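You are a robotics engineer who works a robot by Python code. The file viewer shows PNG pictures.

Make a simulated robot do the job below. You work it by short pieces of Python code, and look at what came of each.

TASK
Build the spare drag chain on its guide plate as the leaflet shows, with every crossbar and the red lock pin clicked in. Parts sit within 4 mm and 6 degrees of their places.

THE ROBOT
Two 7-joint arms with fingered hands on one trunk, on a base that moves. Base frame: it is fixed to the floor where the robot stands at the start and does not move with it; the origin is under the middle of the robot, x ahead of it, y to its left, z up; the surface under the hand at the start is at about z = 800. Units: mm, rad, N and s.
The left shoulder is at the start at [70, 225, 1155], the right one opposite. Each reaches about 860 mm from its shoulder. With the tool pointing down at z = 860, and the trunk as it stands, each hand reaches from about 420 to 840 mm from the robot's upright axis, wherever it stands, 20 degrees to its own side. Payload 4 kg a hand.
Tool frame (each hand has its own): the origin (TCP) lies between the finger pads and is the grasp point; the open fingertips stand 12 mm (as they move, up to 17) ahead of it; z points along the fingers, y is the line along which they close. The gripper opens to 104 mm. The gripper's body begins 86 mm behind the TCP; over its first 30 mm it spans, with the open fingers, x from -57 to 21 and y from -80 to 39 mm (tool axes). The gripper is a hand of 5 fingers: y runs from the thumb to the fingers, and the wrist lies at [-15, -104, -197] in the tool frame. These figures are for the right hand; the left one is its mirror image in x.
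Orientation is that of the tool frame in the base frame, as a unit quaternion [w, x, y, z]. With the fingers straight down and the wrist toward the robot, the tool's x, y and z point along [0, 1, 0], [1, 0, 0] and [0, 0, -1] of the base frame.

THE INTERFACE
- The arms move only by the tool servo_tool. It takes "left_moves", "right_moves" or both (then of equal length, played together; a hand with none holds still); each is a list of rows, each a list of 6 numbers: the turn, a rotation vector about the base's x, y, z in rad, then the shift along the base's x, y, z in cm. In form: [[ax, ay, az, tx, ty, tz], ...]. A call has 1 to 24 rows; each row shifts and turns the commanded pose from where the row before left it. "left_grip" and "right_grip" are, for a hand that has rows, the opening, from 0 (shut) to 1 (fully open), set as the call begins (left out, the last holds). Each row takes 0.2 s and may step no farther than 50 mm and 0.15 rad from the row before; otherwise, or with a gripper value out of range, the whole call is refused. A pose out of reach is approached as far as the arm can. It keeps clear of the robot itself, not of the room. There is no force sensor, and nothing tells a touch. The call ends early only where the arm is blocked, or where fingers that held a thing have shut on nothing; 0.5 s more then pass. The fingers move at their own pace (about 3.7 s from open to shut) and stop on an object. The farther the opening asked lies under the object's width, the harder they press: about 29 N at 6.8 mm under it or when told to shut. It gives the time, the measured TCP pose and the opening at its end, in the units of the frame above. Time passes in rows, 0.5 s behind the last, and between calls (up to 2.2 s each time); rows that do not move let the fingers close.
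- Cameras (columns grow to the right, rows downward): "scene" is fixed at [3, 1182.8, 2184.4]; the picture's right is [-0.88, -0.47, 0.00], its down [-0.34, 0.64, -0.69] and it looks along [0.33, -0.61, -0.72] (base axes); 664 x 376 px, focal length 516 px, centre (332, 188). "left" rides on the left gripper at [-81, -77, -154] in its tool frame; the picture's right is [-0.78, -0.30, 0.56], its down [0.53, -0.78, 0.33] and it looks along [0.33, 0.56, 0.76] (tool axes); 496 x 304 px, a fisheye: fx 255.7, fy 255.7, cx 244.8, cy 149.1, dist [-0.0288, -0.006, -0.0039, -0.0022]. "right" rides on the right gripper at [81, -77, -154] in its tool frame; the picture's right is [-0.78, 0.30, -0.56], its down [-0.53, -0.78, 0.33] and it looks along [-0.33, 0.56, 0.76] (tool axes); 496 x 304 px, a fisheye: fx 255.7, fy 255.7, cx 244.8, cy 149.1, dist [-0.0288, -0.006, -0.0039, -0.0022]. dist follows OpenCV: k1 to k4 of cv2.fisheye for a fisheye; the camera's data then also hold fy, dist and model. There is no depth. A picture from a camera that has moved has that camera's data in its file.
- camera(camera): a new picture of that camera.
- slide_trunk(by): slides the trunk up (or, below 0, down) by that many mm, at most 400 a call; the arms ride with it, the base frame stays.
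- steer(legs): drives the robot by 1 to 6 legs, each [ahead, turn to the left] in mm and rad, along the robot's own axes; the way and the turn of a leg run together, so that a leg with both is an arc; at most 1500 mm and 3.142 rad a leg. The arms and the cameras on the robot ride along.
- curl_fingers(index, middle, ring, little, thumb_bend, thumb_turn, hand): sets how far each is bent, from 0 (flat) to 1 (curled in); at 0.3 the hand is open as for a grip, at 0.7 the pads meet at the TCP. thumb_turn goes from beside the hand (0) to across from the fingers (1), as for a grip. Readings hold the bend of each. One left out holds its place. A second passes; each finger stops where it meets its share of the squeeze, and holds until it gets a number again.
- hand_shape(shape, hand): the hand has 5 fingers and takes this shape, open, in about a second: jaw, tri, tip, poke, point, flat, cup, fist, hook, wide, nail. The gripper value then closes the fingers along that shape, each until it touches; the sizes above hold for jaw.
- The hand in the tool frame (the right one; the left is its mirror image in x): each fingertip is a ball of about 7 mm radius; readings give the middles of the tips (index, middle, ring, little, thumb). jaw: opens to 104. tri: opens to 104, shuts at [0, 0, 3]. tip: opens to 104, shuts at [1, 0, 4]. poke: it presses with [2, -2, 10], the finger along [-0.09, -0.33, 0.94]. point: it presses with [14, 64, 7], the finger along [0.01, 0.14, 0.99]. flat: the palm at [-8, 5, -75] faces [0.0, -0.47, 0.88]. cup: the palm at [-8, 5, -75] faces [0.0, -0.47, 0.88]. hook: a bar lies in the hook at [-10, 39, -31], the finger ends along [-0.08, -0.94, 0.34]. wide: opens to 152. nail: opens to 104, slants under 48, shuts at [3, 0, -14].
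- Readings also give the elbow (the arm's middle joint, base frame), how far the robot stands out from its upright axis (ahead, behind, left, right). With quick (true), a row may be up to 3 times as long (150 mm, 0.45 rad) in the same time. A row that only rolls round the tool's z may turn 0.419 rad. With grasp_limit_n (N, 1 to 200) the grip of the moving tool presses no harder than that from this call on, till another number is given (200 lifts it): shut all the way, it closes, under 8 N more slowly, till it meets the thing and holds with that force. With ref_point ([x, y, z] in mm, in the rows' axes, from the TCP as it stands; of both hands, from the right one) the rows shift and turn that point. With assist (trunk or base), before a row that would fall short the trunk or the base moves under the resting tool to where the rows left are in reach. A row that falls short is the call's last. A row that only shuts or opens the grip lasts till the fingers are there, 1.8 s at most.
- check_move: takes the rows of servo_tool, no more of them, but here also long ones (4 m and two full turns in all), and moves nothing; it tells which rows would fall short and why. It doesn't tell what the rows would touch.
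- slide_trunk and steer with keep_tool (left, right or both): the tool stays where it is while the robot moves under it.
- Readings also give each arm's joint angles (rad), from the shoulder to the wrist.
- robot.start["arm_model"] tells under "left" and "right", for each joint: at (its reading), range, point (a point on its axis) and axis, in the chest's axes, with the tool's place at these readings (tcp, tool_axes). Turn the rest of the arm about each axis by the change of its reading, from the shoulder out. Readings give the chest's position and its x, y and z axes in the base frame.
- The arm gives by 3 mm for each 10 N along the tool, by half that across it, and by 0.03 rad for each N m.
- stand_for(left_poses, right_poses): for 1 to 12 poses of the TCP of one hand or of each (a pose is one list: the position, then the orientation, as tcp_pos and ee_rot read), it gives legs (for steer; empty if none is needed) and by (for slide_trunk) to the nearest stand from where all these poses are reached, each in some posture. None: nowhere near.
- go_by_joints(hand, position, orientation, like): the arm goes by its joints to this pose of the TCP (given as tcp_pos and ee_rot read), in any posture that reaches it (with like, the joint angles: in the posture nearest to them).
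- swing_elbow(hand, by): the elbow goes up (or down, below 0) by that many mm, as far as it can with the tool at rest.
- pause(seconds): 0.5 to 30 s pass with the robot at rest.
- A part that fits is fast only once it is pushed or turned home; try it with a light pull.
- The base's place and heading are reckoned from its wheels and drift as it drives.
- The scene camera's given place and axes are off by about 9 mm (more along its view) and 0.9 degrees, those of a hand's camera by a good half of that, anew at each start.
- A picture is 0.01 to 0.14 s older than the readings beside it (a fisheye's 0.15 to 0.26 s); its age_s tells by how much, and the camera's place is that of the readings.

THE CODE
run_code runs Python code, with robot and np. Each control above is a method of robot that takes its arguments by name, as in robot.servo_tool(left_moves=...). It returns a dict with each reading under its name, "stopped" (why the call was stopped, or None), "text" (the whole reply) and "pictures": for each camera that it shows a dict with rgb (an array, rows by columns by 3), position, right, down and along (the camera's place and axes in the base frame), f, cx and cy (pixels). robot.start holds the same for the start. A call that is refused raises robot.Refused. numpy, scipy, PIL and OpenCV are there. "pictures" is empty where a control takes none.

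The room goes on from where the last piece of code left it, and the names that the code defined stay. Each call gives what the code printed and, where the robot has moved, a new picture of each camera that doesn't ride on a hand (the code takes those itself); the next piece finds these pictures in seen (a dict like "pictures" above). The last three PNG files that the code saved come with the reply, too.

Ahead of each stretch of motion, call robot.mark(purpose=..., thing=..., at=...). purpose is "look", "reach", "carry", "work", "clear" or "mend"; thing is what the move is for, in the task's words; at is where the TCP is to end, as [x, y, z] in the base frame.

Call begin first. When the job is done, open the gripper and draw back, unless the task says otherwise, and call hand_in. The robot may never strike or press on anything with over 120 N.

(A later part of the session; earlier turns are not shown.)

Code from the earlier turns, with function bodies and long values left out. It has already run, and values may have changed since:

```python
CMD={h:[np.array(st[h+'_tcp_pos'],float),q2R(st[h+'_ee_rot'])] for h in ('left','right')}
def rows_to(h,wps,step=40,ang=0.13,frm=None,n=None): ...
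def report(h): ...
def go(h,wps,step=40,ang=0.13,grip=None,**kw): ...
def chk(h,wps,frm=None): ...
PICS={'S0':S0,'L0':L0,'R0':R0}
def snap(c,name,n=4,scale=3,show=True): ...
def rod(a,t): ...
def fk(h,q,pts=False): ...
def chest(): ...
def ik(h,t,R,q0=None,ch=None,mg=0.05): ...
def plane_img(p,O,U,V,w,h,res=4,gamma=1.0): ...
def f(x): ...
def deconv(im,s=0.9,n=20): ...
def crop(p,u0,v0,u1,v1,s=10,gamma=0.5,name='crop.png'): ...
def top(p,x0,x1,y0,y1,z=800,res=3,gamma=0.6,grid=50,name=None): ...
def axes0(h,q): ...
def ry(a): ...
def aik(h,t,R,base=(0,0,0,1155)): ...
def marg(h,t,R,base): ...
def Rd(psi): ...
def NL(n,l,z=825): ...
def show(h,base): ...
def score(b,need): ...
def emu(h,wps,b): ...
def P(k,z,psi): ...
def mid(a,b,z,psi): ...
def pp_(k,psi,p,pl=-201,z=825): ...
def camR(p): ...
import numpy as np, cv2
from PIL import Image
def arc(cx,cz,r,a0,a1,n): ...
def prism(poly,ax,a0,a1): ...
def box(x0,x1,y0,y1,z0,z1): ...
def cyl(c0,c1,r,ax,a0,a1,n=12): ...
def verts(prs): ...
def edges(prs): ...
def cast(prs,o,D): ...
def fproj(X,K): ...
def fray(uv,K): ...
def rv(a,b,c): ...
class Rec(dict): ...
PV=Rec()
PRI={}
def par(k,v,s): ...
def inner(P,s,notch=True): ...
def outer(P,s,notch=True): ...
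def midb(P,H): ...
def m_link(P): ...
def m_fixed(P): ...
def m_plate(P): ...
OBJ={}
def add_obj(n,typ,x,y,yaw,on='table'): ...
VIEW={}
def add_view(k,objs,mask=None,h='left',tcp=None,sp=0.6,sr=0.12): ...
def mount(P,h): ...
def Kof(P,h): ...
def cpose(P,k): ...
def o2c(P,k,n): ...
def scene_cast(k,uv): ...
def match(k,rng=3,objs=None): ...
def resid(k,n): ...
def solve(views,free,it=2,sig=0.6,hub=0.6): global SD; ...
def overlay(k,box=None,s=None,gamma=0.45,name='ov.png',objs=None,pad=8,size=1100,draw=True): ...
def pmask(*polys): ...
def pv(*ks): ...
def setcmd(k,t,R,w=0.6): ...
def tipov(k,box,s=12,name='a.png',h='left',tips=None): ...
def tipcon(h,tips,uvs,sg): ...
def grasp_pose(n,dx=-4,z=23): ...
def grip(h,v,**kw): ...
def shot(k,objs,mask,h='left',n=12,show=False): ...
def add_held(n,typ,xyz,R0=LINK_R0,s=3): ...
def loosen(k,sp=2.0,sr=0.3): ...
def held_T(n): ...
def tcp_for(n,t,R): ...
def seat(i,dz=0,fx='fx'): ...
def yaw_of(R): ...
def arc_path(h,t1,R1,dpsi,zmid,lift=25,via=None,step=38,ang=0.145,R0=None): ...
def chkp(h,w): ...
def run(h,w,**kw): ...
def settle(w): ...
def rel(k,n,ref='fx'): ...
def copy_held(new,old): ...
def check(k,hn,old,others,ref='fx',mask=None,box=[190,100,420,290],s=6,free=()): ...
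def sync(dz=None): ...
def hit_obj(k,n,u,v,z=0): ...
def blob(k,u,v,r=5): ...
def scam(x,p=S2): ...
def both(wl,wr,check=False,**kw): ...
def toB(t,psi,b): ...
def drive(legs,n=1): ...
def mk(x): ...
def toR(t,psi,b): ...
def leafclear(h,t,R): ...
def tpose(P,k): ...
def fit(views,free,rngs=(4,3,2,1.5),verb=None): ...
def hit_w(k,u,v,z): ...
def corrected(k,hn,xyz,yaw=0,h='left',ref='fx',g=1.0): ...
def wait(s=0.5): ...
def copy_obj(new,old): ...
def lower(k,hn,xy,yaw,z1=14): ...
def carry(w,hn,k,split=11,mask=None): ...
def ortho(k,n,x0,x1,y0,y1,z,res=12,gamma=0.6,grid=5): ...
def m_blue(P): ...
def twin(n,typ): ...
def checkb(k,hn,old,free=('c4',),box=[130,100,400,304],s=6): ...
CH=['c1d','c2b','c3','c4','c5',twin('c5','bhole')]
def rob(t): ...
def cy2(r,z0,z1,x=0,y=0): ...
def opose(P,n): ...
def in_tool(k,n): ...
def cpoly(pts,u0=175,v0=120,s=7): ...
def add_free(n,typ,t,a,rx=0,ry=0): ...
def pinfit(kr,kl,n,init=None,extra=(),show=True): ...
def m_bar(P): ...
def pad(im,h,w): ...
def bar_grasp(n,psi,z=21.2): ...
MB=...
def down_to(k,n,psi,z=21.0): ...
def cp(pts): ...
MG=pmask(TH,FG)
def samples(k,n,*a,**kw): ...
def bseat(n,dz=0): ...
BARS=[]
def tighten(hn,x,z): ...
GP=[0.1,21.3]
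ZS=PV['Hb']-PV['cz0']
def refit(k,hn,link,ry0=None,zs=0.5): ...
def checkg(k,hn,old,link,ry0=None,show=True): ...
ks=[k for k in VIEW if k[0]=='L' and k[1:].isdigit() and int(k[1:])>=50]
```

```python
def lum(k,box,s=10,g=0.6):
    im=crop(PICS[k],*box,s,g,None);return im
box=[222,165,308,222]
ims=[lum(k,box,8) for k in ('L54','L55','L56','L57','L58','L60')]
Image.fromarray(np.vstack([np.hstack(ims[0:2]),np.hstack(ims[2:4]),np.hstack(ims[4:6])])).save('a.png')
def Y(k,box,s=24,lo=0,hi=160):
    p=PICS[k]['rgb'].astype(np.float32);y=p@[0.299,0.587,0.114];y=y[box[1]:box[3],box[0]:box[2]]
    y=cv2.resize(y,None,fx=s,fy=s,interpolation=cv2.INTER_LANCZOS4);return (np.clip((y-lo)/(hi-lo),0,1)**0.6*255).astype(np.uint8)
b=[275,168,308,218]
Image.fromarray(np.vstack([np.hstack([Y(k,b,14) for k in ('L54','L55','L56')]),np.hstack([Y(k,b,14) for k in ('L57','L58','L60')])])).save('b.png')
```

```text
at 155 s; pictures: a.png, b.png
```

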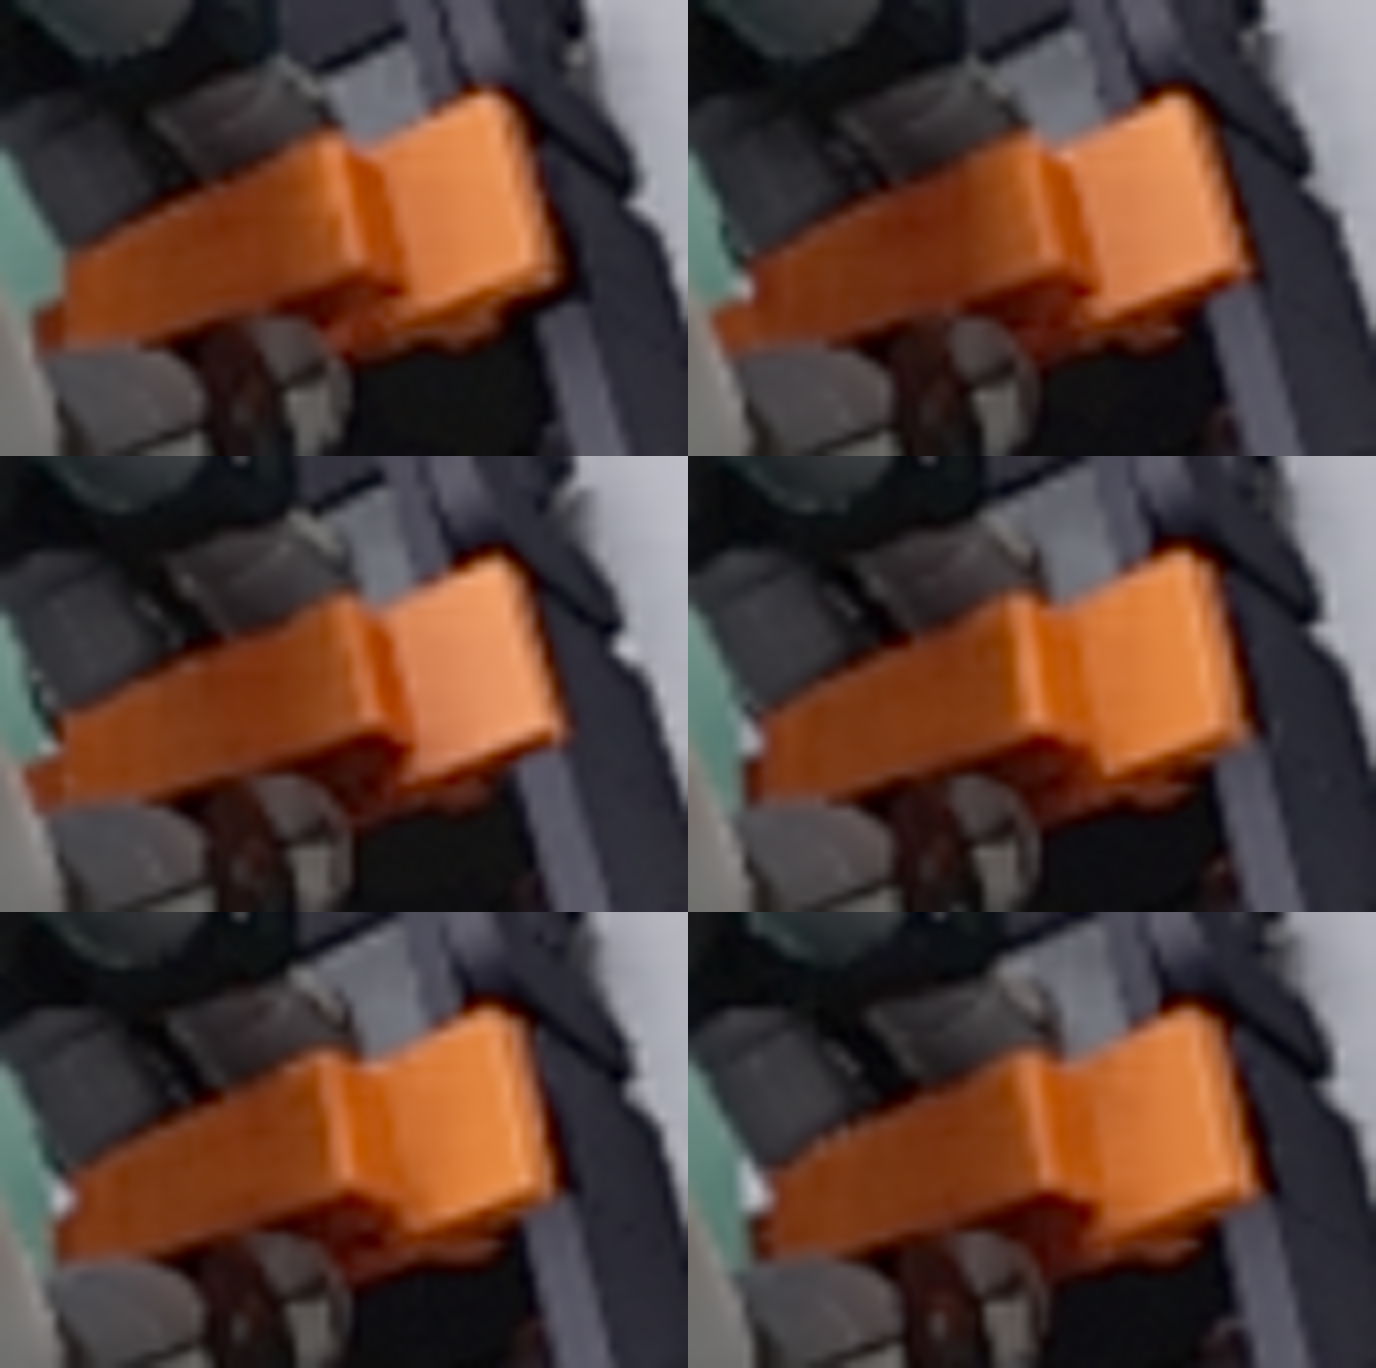

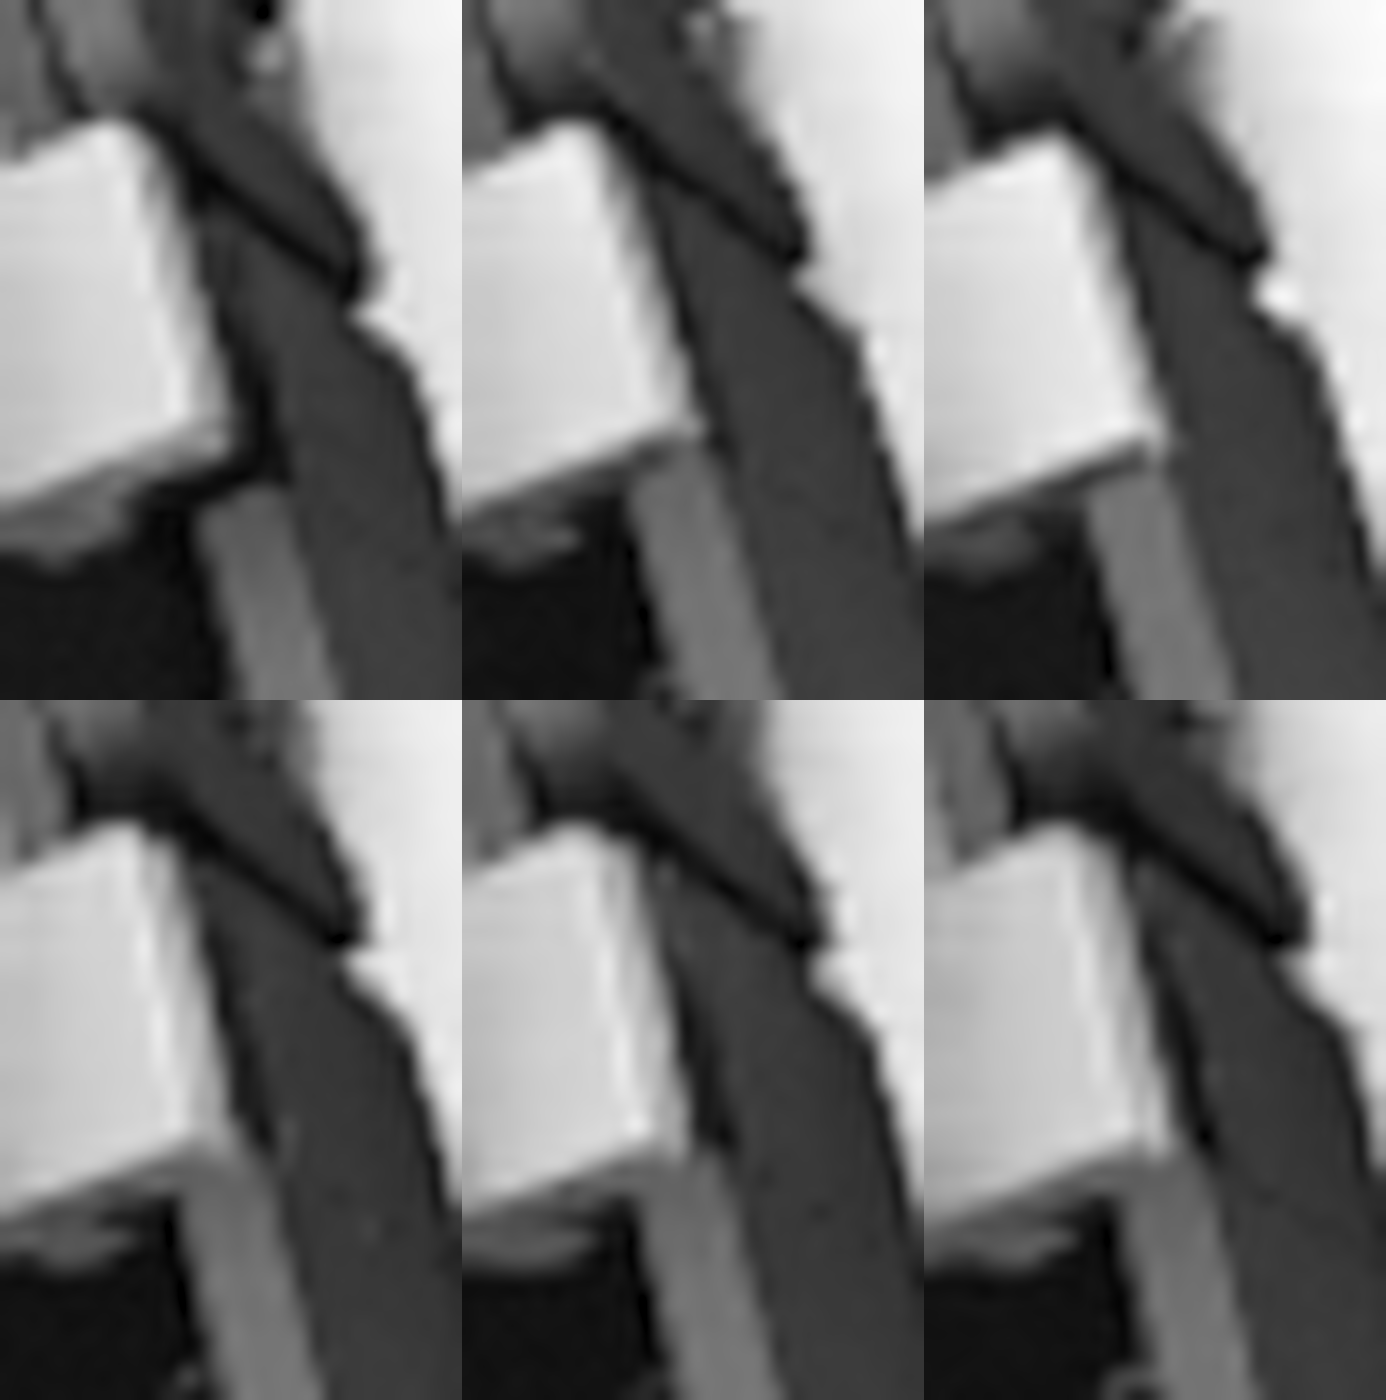

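```python
copy_obj('c1','c1_L60') if 'c1' not in OBJ else None
copy_obj('k1','c1_L60');copy_obj('k2','c2_L60');CH[0]='k1';CH[1]='k2'
def checkg2(k,hn,old,link,ry0=None,show=True,freel=None):
    copy_held(hn,old);shot(k,['fx','pl']+CH+['pH']+BARS+[hn],MG);loosen(k,3,0.5);tighten(hn,*GP);PRI[hn+'.ry']=(PV[hn+'.ry'],3);PRI[hn+'.x']=(PV[hn+'.x'],1)
    fit([k],lambda q:q.split('.')[0] in(k,hn),(5,4,3),verb=[])
    fl=freel or [link]
    fit([k],lambda q:q.split('.')[0] in[k]+fl,(3,2,1.5),verb=[])
    refit(k,hn,link,ry0);print('tcp-cmd',tpose(PV,k)[0]-VIEW[k]['cmd'][0],'link res',round(float(np.mean(np.abs(resid(k,link)))),2),'link',rel(k,link))
    if show:
        Image.fromarray(np.hstack([overlay(k,[215,155,320,235],7,0.45,None,draw=d) for d in (False,True)]+[np.dstack([Y(k,[272,163,312,219],10)]*3)])).save('a.png')
def nudge(link,d,a,piv=None,h='left',base=None):
    t0,R0=opose(PV,link);t,R=base or CMD[h];D=R0@rv(*a)@R0.T;p=t0+R0@np.array(piv if piv is not None else [0,0,PV['Hb']+4.0])
    return p+D@(t-p)+R0@np.array(d,float),D@R
t,R=nudge('k1',[0,0.2,2.8],[0,0,1.3])
robot.mark(purpose='mend',thing='first crossbar',at=[float(x) for x in t])
go('left',[(t,R)]);wait()
checkg2('L61','g1k','g1j','k1',freel=['k1','k2'])
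```

```text
left t 155.5 pos [506.4  98.9 861.7] err [ 0.187 -1.039  1.925] rot err deg [ 0.003 -0.535  0.069] open 5.3 stopped None
Traceback (most recent call last):
  File "code85", line 13, in samples
    return _samples(k,n,*a,**kw)
  File "code67", line 3, in samples
    t,R,K=o2c(PV,k,n);prs=MOD[OBJ[n]['typ']](PV);V=verts(prs)@R.T+t;E=edges(prs);uv=fproj(V,K)
                          ~~~~~~~~~~~~~~~~~~^^^^
  File "code16", line 75, in m_fixed
    def m_fixed(P): return midb(P,P['fH'])+inner(P,1,False)+inner(P,-1,False)+[box(-P['fL'],-P['a'],-P['y1'],P['y1'],0,P['ft'])]+[cyl(x,y,P['sr'],2,0,P['sh']) for x in (-P['sx0'],P['sx1']) for y in (P['sy'],-P['sy'])]
                           ~~~~^^^^^^^^^^^
  File "code16", line 72, in midb
    def midb(P,H): return [box(-P['a'],P['a'],s*P['y0'],s*P['y1'],0,H) for s in (1,-1)]+[box(-P['a'],P['a'],-P['y0'],P['y0'],0,P['tf'])]
                           ~~~^^^^^^^^^^^^^^^^^^^^^^^^^^^^^^^^^^^^^^^^
TypeError: 'list' object is not callable
at 156 s; pictures: scene
```

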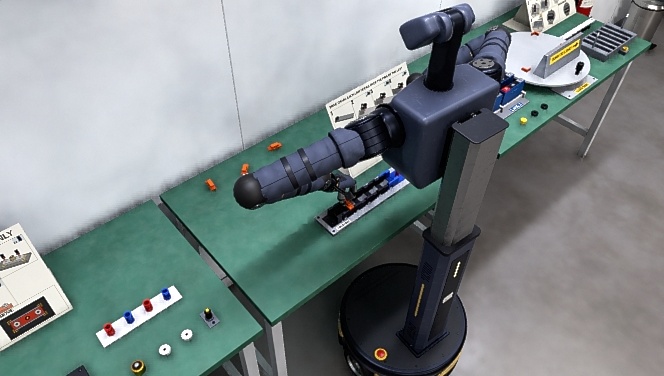

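```python
def box(x0,x1,y0,y1,z0,z1): return prism([(x0,z0),(x1,z0),(x1,z1),(x0,z1)],1,y0,y1)
report('left')
checkg2('L61','g1k','g1j','k1',freel=['k1','k2'])
```

```text
left t 156.0 pos [506.7  98.7 861.6] err [ 0.487 -1.239  1.825] rot err deg [ 0.003 -0.535  0.069] open 5.2 stopped None
L61 in hand [-4.101 -4.249 21.308  3.61  -2.841  8.881] ang [-3.268 -1.4   -0.325] near [ -0.389 -23.217   5.567] far [-0.096 22.707  2.949] res 0.39
tcp-cmd [ 0.559 -0.616  0.501] link res 0.29 link (array([56.008, -0.881,  0.   ]), array([-0.   ,  0.   , -0.684]))
at 156 s; pictures: a.png
```

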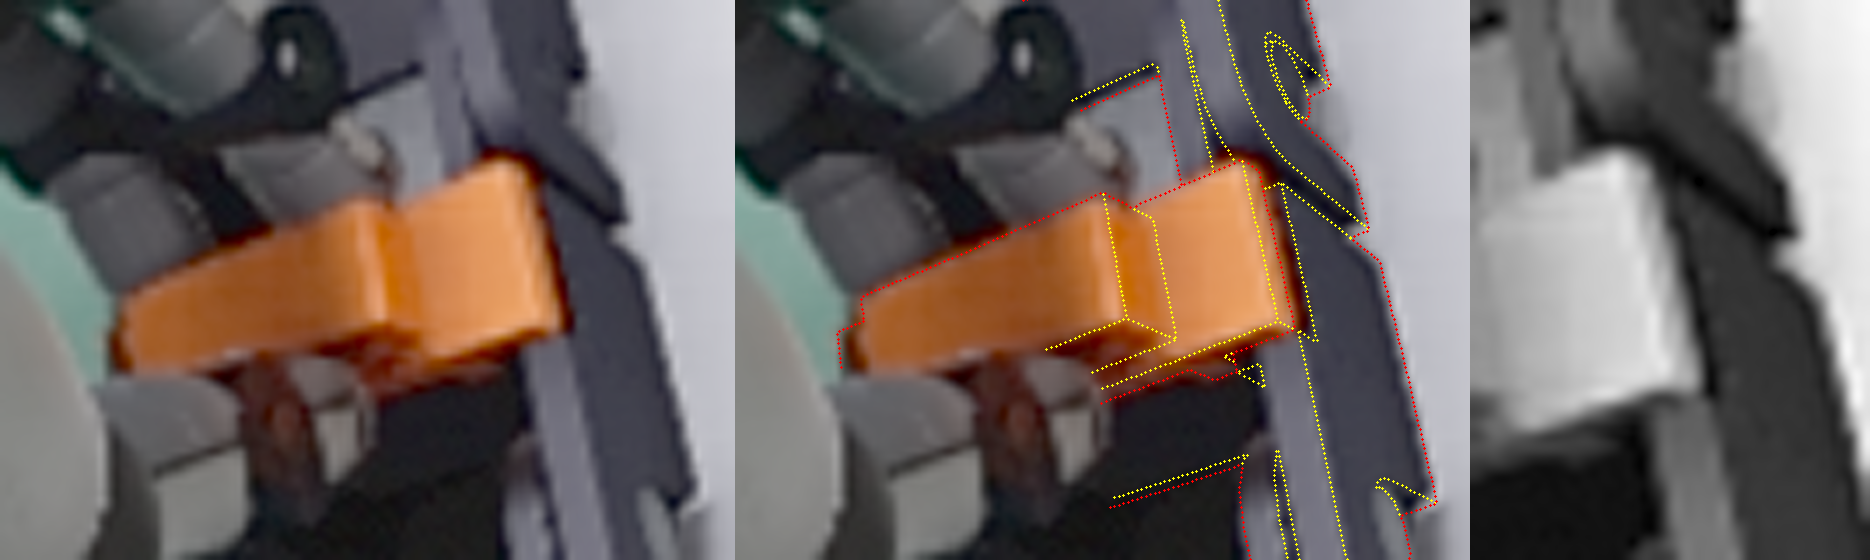

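```python
w=[nudge('k1',[0.5,0,0],[0,0,0.7]),nudge('k1',[0.5,0,-1.0],[1,0,0.7]),nudge('k1',[0.5,0.1,-2.8],[2,0.3,0.7]),nudge('k1',[0.4,0.2,-5],[3,0.6,0.7])]
robot.mark(purpose='work',thing='first crossbar',at=[float(x) for x in w[-1][0]])
go('left',w);wait()
checkg2('L62','g1l','g1k','k1',freel=['k1','k2'])
```

```text
left t 157.2 pos [506.6  98.8 857.7] err [ 1.006 -0.844  2.785] rot err deg [-0.321 -0.166  0.169] open 5.3 stopped None
L62 in hand [-3.225 -4.297 21.332  4.678 -1.783  6.428] ang [0.333 0.023 2.219] near [  0.45  -23.145   0.636] far [-1.331 22.82   0.904] res 0.37
tcp-cmd [ 0.066 -0.361  2.048] link res 0.34 link (array([56.591, -0.653,  0.   ]), array([-0.   , -0.   , -0.065]))
at 158 s; pictures: scene, a.png
```

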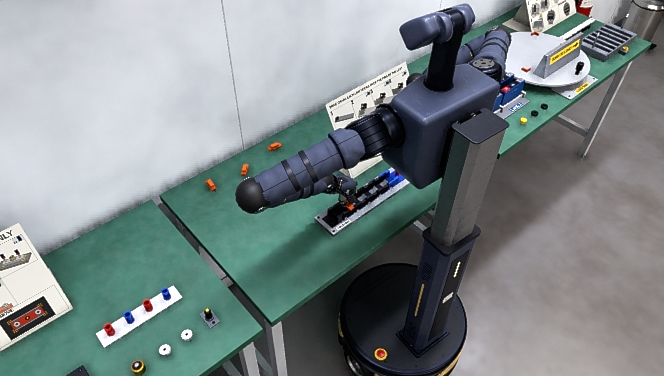

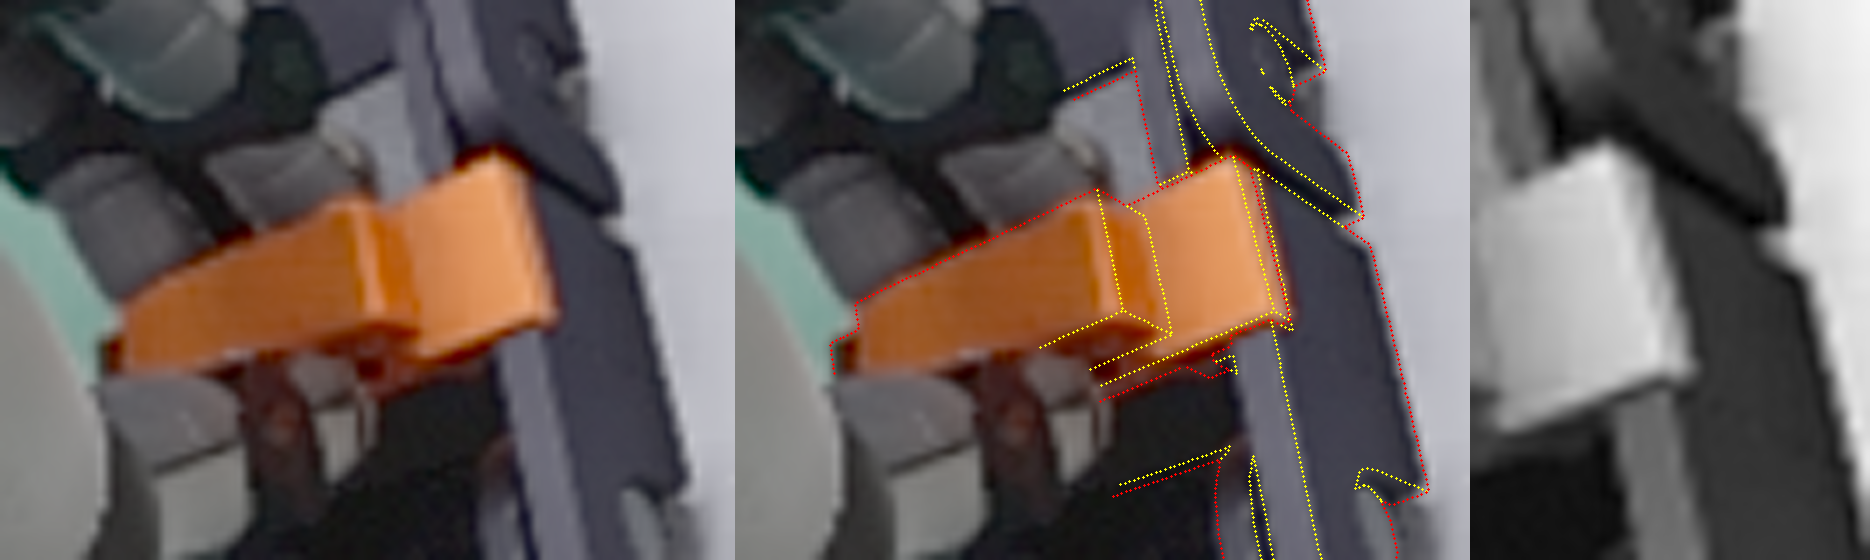

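```python
w=[nudge('k1',[-0.1,0,-2.5],[0,0,-0.8]),nudge('k1',[-0.2,0,-5],[0,0,-1.2])]
robot.mark(purpose='work',thing='first crossbar',at=[float(x) for x in w[-1][0]])
go('left',w);wait()
checkg2('L63','g1m','g1l','k1',freel=['k1','k2'])
```

```text
left t 158.5 pos [503.8  98.7 857. ] err [-1.82  -1.091  7.085] rot err deg [-0.455 -0.437 -0.001] open 6.7 stopped None
L63 in hand [-2.071 -3.417 21.359  5.087 -0.762  5.131] ang [1.435 0.34  2.261] near [  0.723 -22.376  -0.119] far [-1.088 23.574  1.039] res 0.39
tcp-cmd [-0.236 -0.099  6.664] link res 0.35 link (array([56.807, -0.613,  0.   ]), array([-0.  , -0.  ,  0.05]))
at 159 s; pictures: scene, a.png
```

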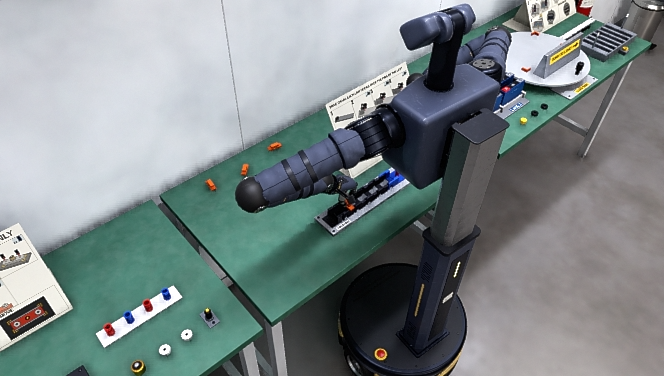

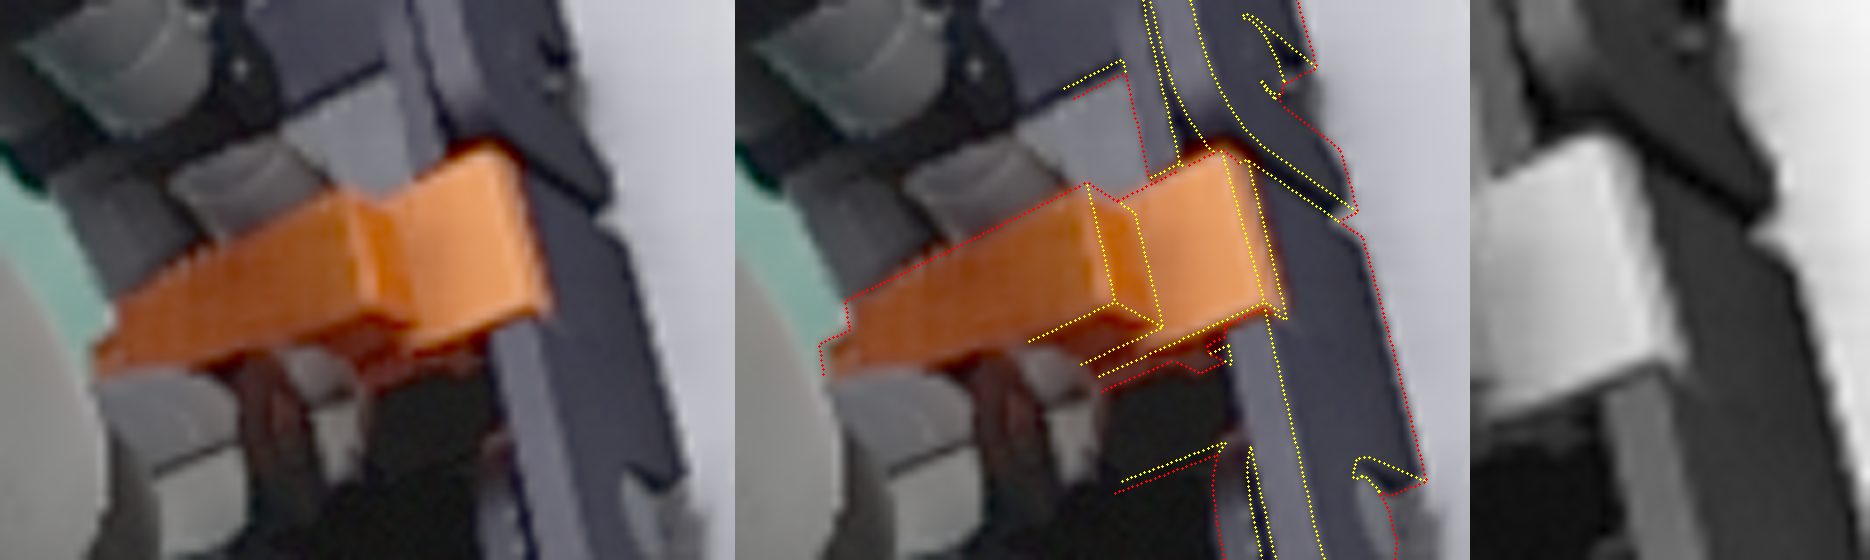

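```python
w=[nudge('k1',[0,0,5],[0,0,0]),nudge('k1',[0,0,8.6],[0,0,0])]
robot.mark(purpose='work',thing='first crossbar',at=[float(x) for x in w[-1][0]])
go('left',w);wait()
checkg2('L64','g1n','g1m','k1',freel=['none'])
def freefit(k,hn,links):
    kk=k+'f';PICS[kk]=PICS[k];mp={}
    for o in links:
        n=o+'_'+kk;t,R=opose(PV,o);add_free(n,OBJ[o]['typ'],t,PV[o+'.a']);mp[o]=n
    VIEW[kk]=dict(VIEW[k]);VIEW[kk]['objs']=[mp.get(o,o) for o in VIEW[k]['objs']];VIEW[kk]['cor']={}
    for q in list(PV):
        if q.startswith(k+'.'): PV[kk+q[len(k):]]=PV[q];PRI[kk+q[len(k):]]=PRI[q]
    fit([kk],lambda q:q.split('.')[0] in[kk]+list(mp.values()),(5,4,3,2,1.5,1.5),verb=[])
    for o in links: print(o,rel(kk,mp[o]),round(float(np.mean(np.abs(resid(kk,mp[o])))),2))
    if hn:
        d,a=rel(kk,hn,mp[links[0]]);Rr=rv(*a);e=[d+Rr@[0,y,PV['cz0']]-[0,0,PV['Hb']] for y in (-23,23)];print('bar in link: ang',a,'near',e[0],'far',e[1])
freefit('L63','g1m',['k1','k2']);freefit('L64','g1n',['k1','k2'])
```

```text
left t 159.7 pos [504.3 100.6 859.2] err [-1.32   0.809  0.685] rot err deg [-0.216 -0.34   0.224] open 5.6 stopped None
L64 in hand [-2.837 -3.596 21.307  4.494 -0.793  5.884] ang [ 1.346 -0.142  1.608] near [ -0.214 -23.522   1.811] far [-1.507 22.447  2.89 ] res 0.43
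tcp-cmd [-0.354  0.475 -0.062] link res 0.49 link (array([56.807, -0.613,  0.   ]), array([0.  , 0.  , 0.05]))
k1 (array([56.424, -0.68 ,  0.078]), array([-0.049,  0.934,  0.406])) 0.35
k2 (array([112.636,  -0.397,  -0.939]), array([0.045, 0.626, 0.397])) 0.31
bar in link: ang [ 1.479 -0.584  1.924] near [  0.496 -22.368  -0.156] far [-1.054 23.59   1.024]
k1 (array([56.45 , -0.395,  1.054]), array([0.393, 0.568, 0.31 ])) 0.32
k2 (array([112.568,  -0.37 ,  -0.427]), array([0.347, 1.67 , 0.517])) 0.3
bar in link: ang [ 0.969 -0.686  1.343] near [ -0.175 -23.459   0.958] far [-1.258 22.522  1.729]
at 160 s; pictures: scene, a.png
```

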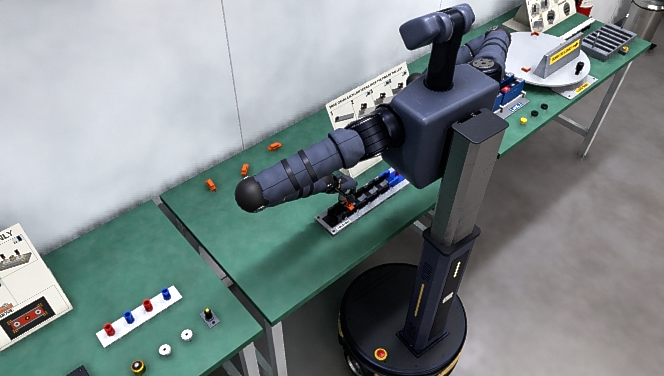

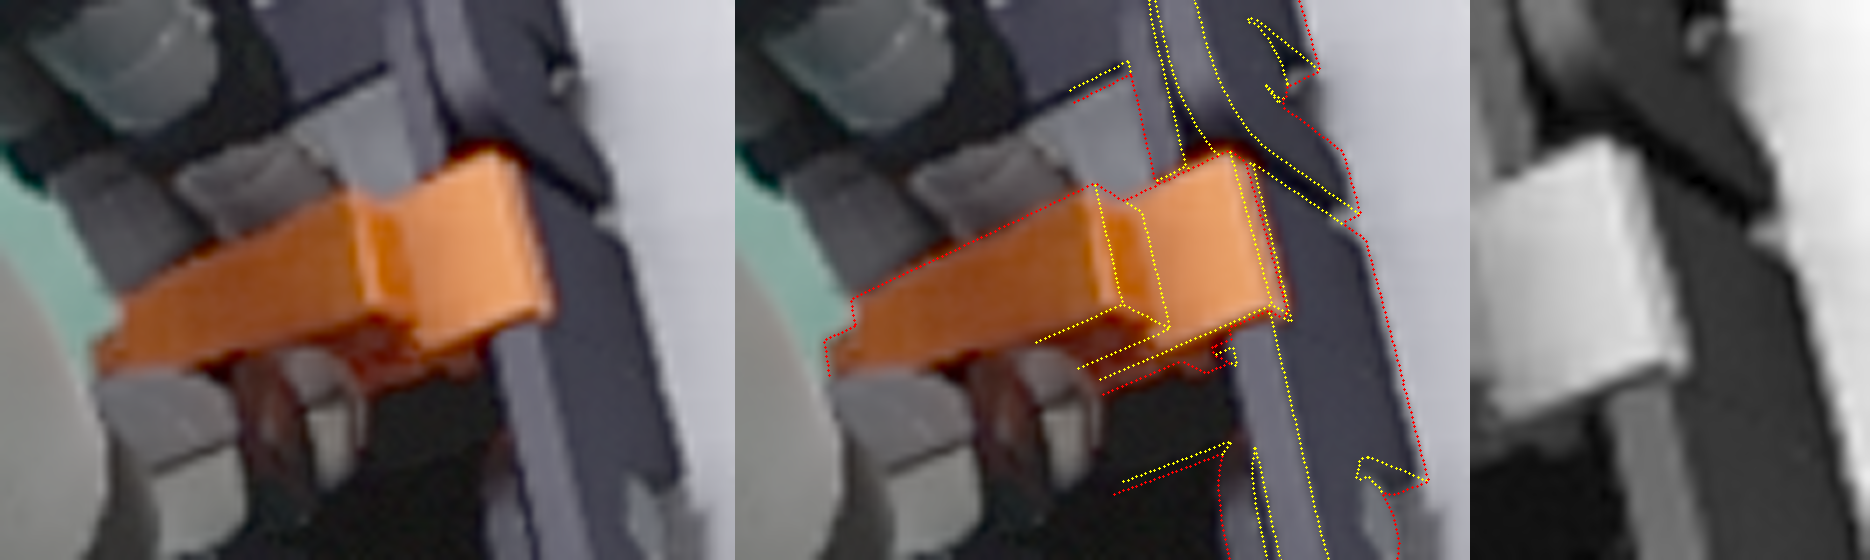

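```python
def gray(k): return (PICS[k]['rgb'].astype(np.float32)@np.array([0.299,0.587,0.114],np.float32))
def shift(k0,k1,bx):
    A=np.sqrt(gray(k0));B=np.sqrt(gray(k1));T=A[bx[1]:bx[3],bx[0]:bx[2]].copy()
    W=np.array([[1,0,bx[0]],[0,1,bx[1]]],np.float32)
    cc,W=cv2.findTransformECC(T,B,W,cv2.MOTION_TRANSLATION,(3,200,1e-6),None,1)
    return np.round(W[:,2]-bx[:2],2),round(cc,3)
regs={'bar end':[280,174,293,197],'notch corner':[286,198,298,210],'l1 hook':[292,232,322,252],'fixed block':[295,256,330,285],'label':[330,215,360,280],'l2 hook':[288,160,305,186],'l3':[255,100,290,135]}
for nm,bx in regs.items(): print(nm,shift('L63','L64',bx))
Image.fromarray(np.hstack([crop(PICS[k],240,130,340,290,7,0.5,None) for k in ('L63','L64')])).save('a.png')
```

```text
bar end (array([0.61, 0.42]), 0.996)
notch corner (array([0.32, 0.35]), 0.982)
l1 hook (array([ 0.22, -0.14]), 0.981)
fixed block (array([ 0.27, -0.49]), 0.992)
label (array([ 0.04, -0.29]), 0.99)
l2 hook (array([ 0.2 , -0.12]), 0.994)
l3 (array([0.74, 0.39]), 0.991)
at 160 s; pictures: a.png
```

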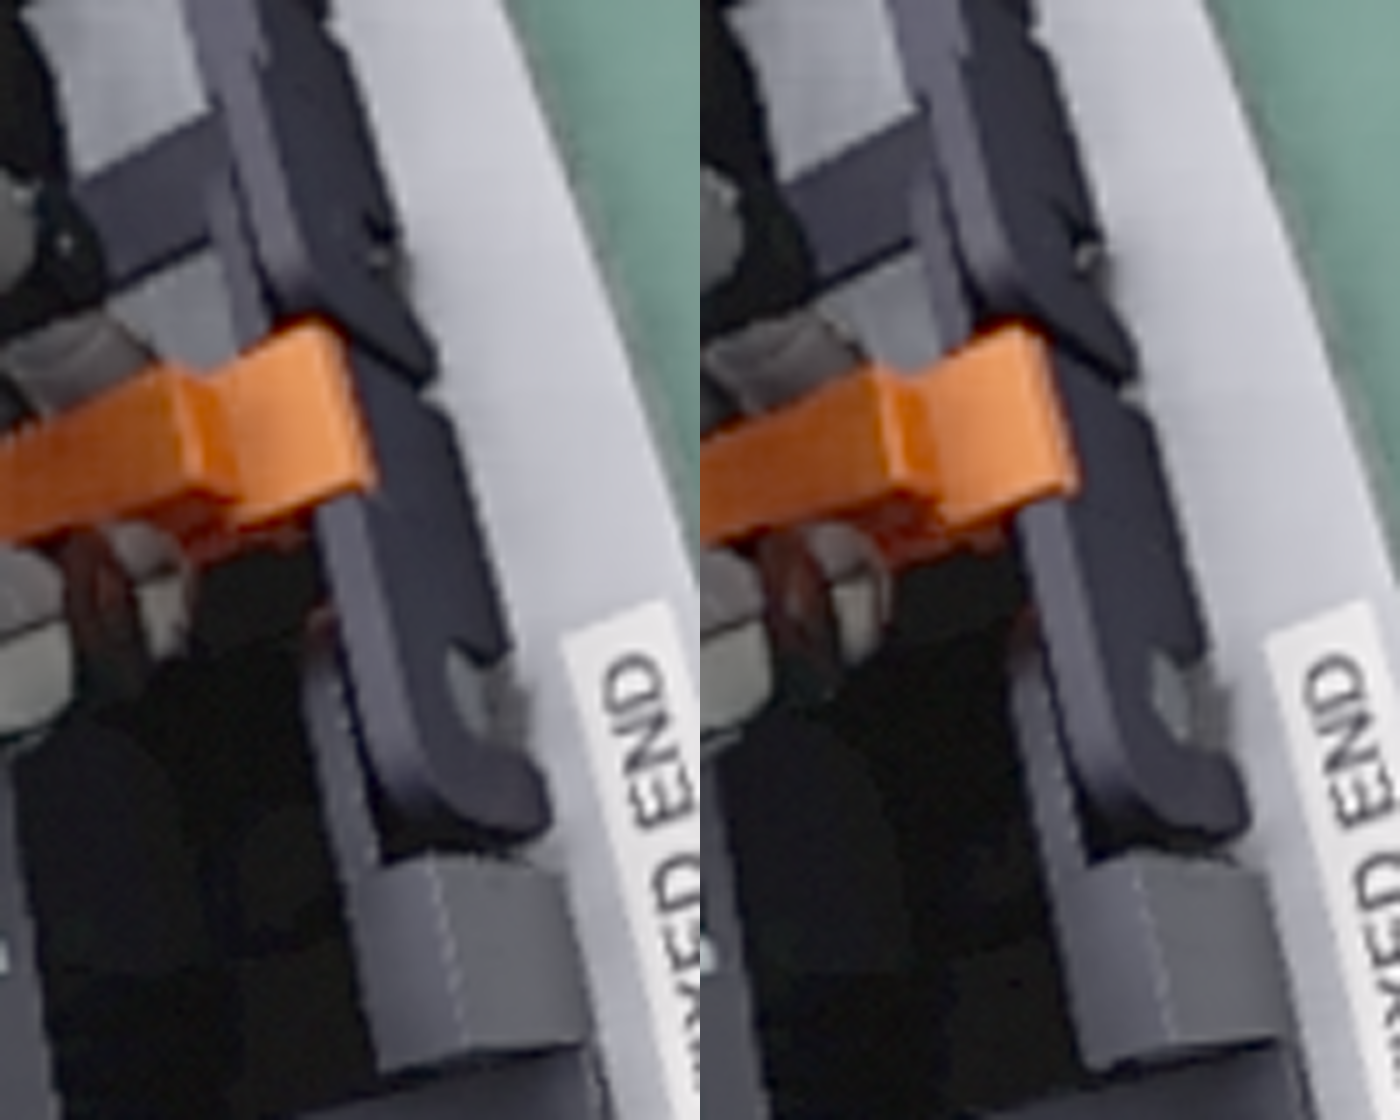

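```python
w=[nudge('k1',[0,0,3],[0,0,0])]
robot.mark(purpose='work',thing='first crossbar',at=[float(x) for x in w[-1][0]])
go('left',w);wait()
checkg2('L65','g1o','g1n','k1',freel=['none'])
freefit('L65','g1o',['k1','k2'])
for nm,bx in regs.items(): print(nm,shift('L64','L65',bx))
Image.fromarray(np.hstack([crop(PICS[k],240,130,340,290,7,0.5,None) for k in ('L63','L65')])).save('b.png')
```

```text
left t 160.7 pos [506.3 100.4 861.8] err [0.68  0.609 0.285] rot err deg [-0.331 -0.322  0.337] open 5.6 stopped None
L65 in hand [-3.21  -3.942 21.36   4.743 -1.627  6.577] ang [0.656 0.193 1.042] near [ -0.7   -23.78    4.697] far [-1.536 22.21   5.225] res 0.39
tcp-cmd [-0.344  0.444 -0.358] link res 0.97 link (array([56.807, -0.613,  0.   ]), array([ 0.  , -0.  ,  0.05]))
k1 (array([56.718, -0.84 ,  3.791]), array([ 0.165, -2.433, -0.872])) 0.25
k2 (array([111.348,  -0.74 ,   1.122]), array([0.301, 4.536, 0.237])) 0.29
bar in link: ang [0.524 2.58  1.909] near [  1.049 -23.294   0.755] far [-0.473 22.679  1.21 ]
bar end (array([0.29, 0.24]), 0.997)
notch corner (array([0.34, 0.55]), 0.986)
l1 hook (array([0.84, 0.27]), 0.962)
fixed block (array([ 1.19, -0.34]), 0.995)
label (array([ 1.01, -0.03]), 0.99)
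l2 hook (array([0.39, 0.2 ]), 0.987)
l3 (array([1.39, 0.69]), 0.988)
at 161 s; pictures: scene, a.png, b.png
```

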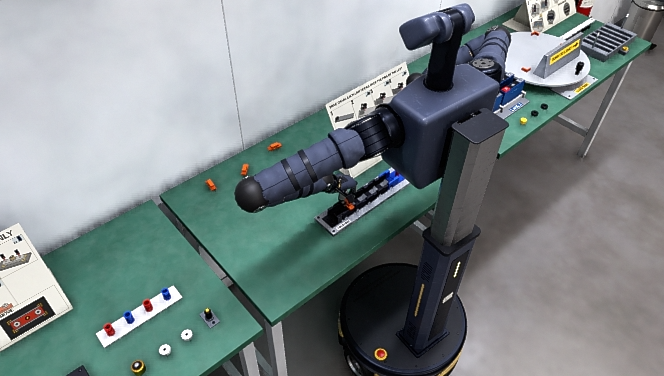

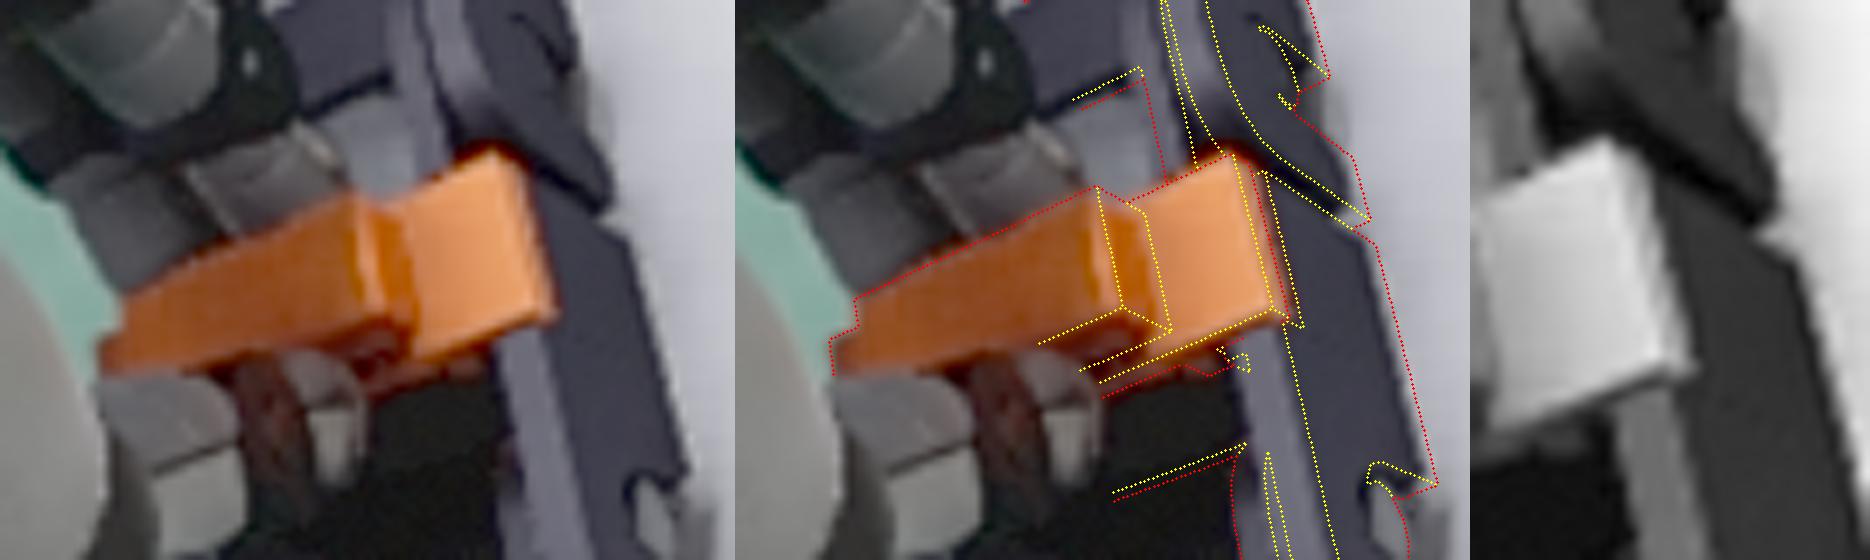

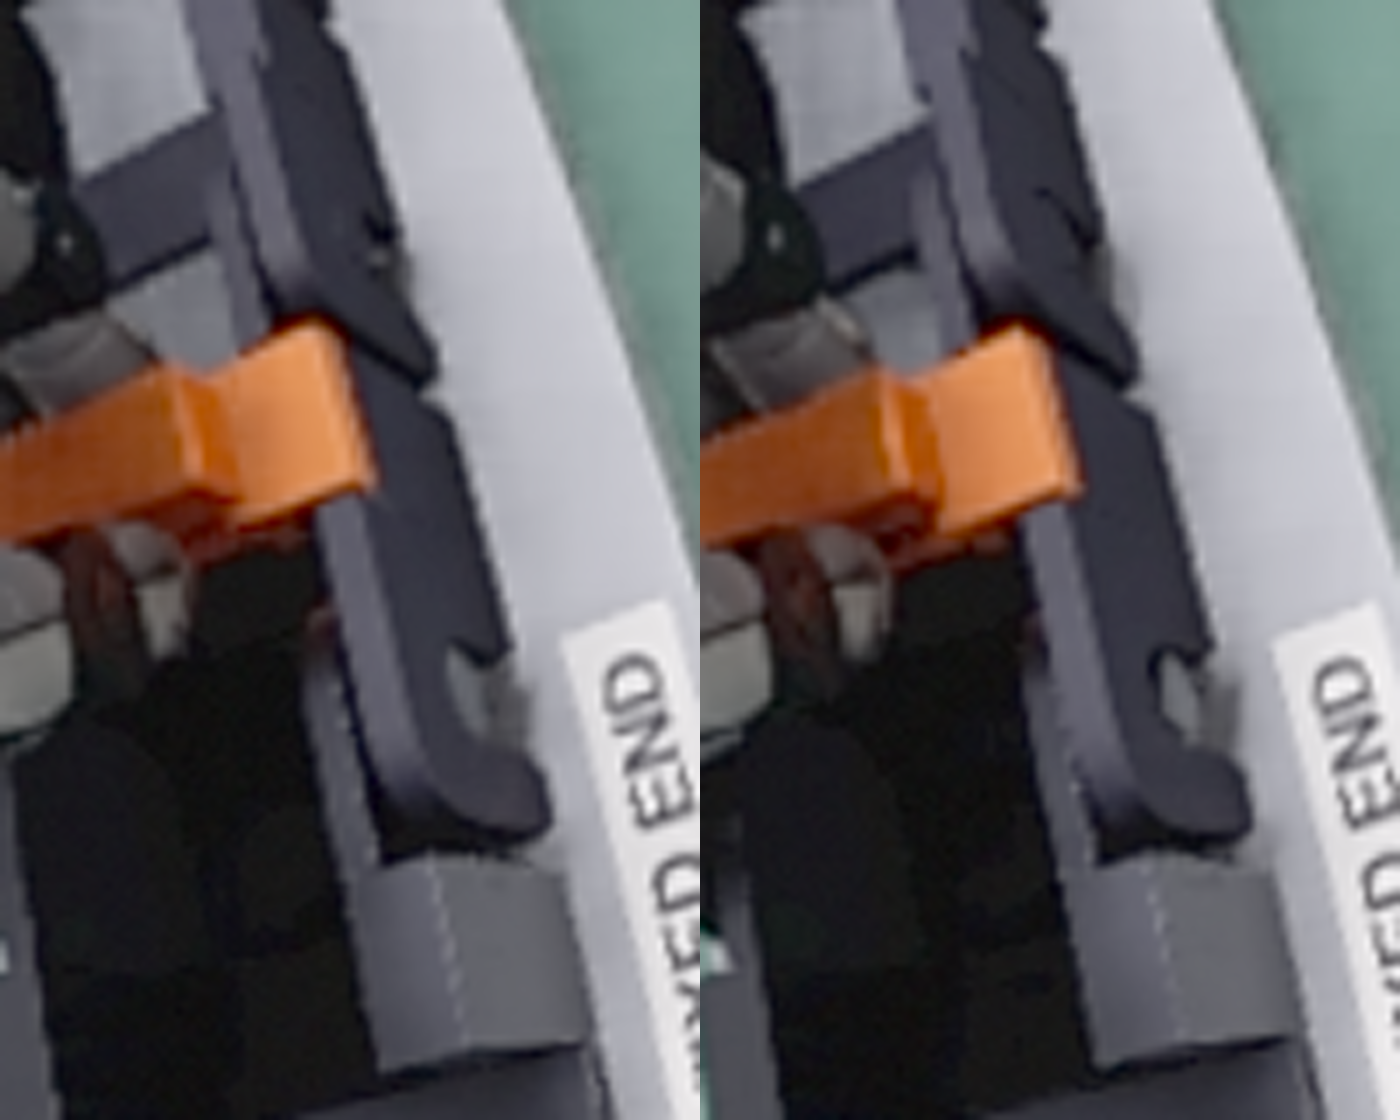

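```python
w=[nudge('k1',[0,0.2,-2.6],[0,0,0]),nudge('k1',[0,0.4,-5.0],[0,0,0])]
robot.mark(purpose='clear',thing='first crossbar',at=[float(x) for x in w[-1][0]])
go('left',w)
r=grip('left',0.38)
t,R=bseat('k1');add_free('s1','bar',t,PV['k1.a']);BARS=['s1']
shot('L66',['fx','pl']+CH+['pH']+BARS,MB);loosen('L66',3,0.5)
fit(['L66'],lambda q:q.split('.')[0]=='L66',(5,4,3),verb=[])
fit(['L66'],lambda q:q.split('.')[0] in('L66','k1','k2','s1'),(3,2,1.5,1.5))
print(rel('L66','k1'),rel('L66','k2'));d_,a_=rel('L66','s1','k1');print('bar',d_-[0,0,ZS],a_)
Image.fromarray(np.hstack([overlay('L66',[200,120,340,290],6,0.45,None,draw=d) for d in (False,True)])).save('a.png')
t,R=bar_grasp('o2',62.5);w=arc_path('left',t+[0,0,40],R,166,905,lift=28,via=[740,200,905])
print(min(leafclear('left',*x[:2]) for x in w),[int(x[0][2]) for x in w]);chkp('left',w)
```

```text
left t 162.0 pos [506.4  98.4 859.3] err [ 0.406 -1.249  2.785] rot err deg [-0.33  -0.327  0.223] open 5.6 stopped None
left t 163.7 pos [504.6 100.4 858.7] err [-1.394  0.751  2.185] rot err deg [-0.318 -0.208  0.332] open 37.7 stopped None
[[-8.3, 28.0, 5.2], [7.9, 25.7, 3.8], [24.8, -7.8, -56.9], [36.1, -8.1, -63.6], [-0.1, -27.9, 3.0]]
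L66 {'fx': (178, 0.19), 'pl': (300, 0.25), 'k1': (137, 0.23), 'k2': (173, 0.21), 'c3': (178, 0.21), 'c4': (205, 0.21), 'c5': (172, 0.18), 'pH': (69, 0.19), 's1': (195, 0.26)}
(array([56.497, -0.349,  0.   ]), array([-0.   ,  0.   , -0.097])) (array([111.893,  -0.886,   0.   ]), array([-0.   , -0.   , -0.126]))
bar [-1.011 -0.531  1.916] [0.761 1.204 1.837]
88.33352995979394 [866, 884, 888, 891, 893, 896, 897, 899, 900, 901, 901, 901, 900, 899, 898, 896, 893, 890, 886, 881, 875, 868, 860]
23 every row is in reach
at 164 s; pictures: scene, a.png
```

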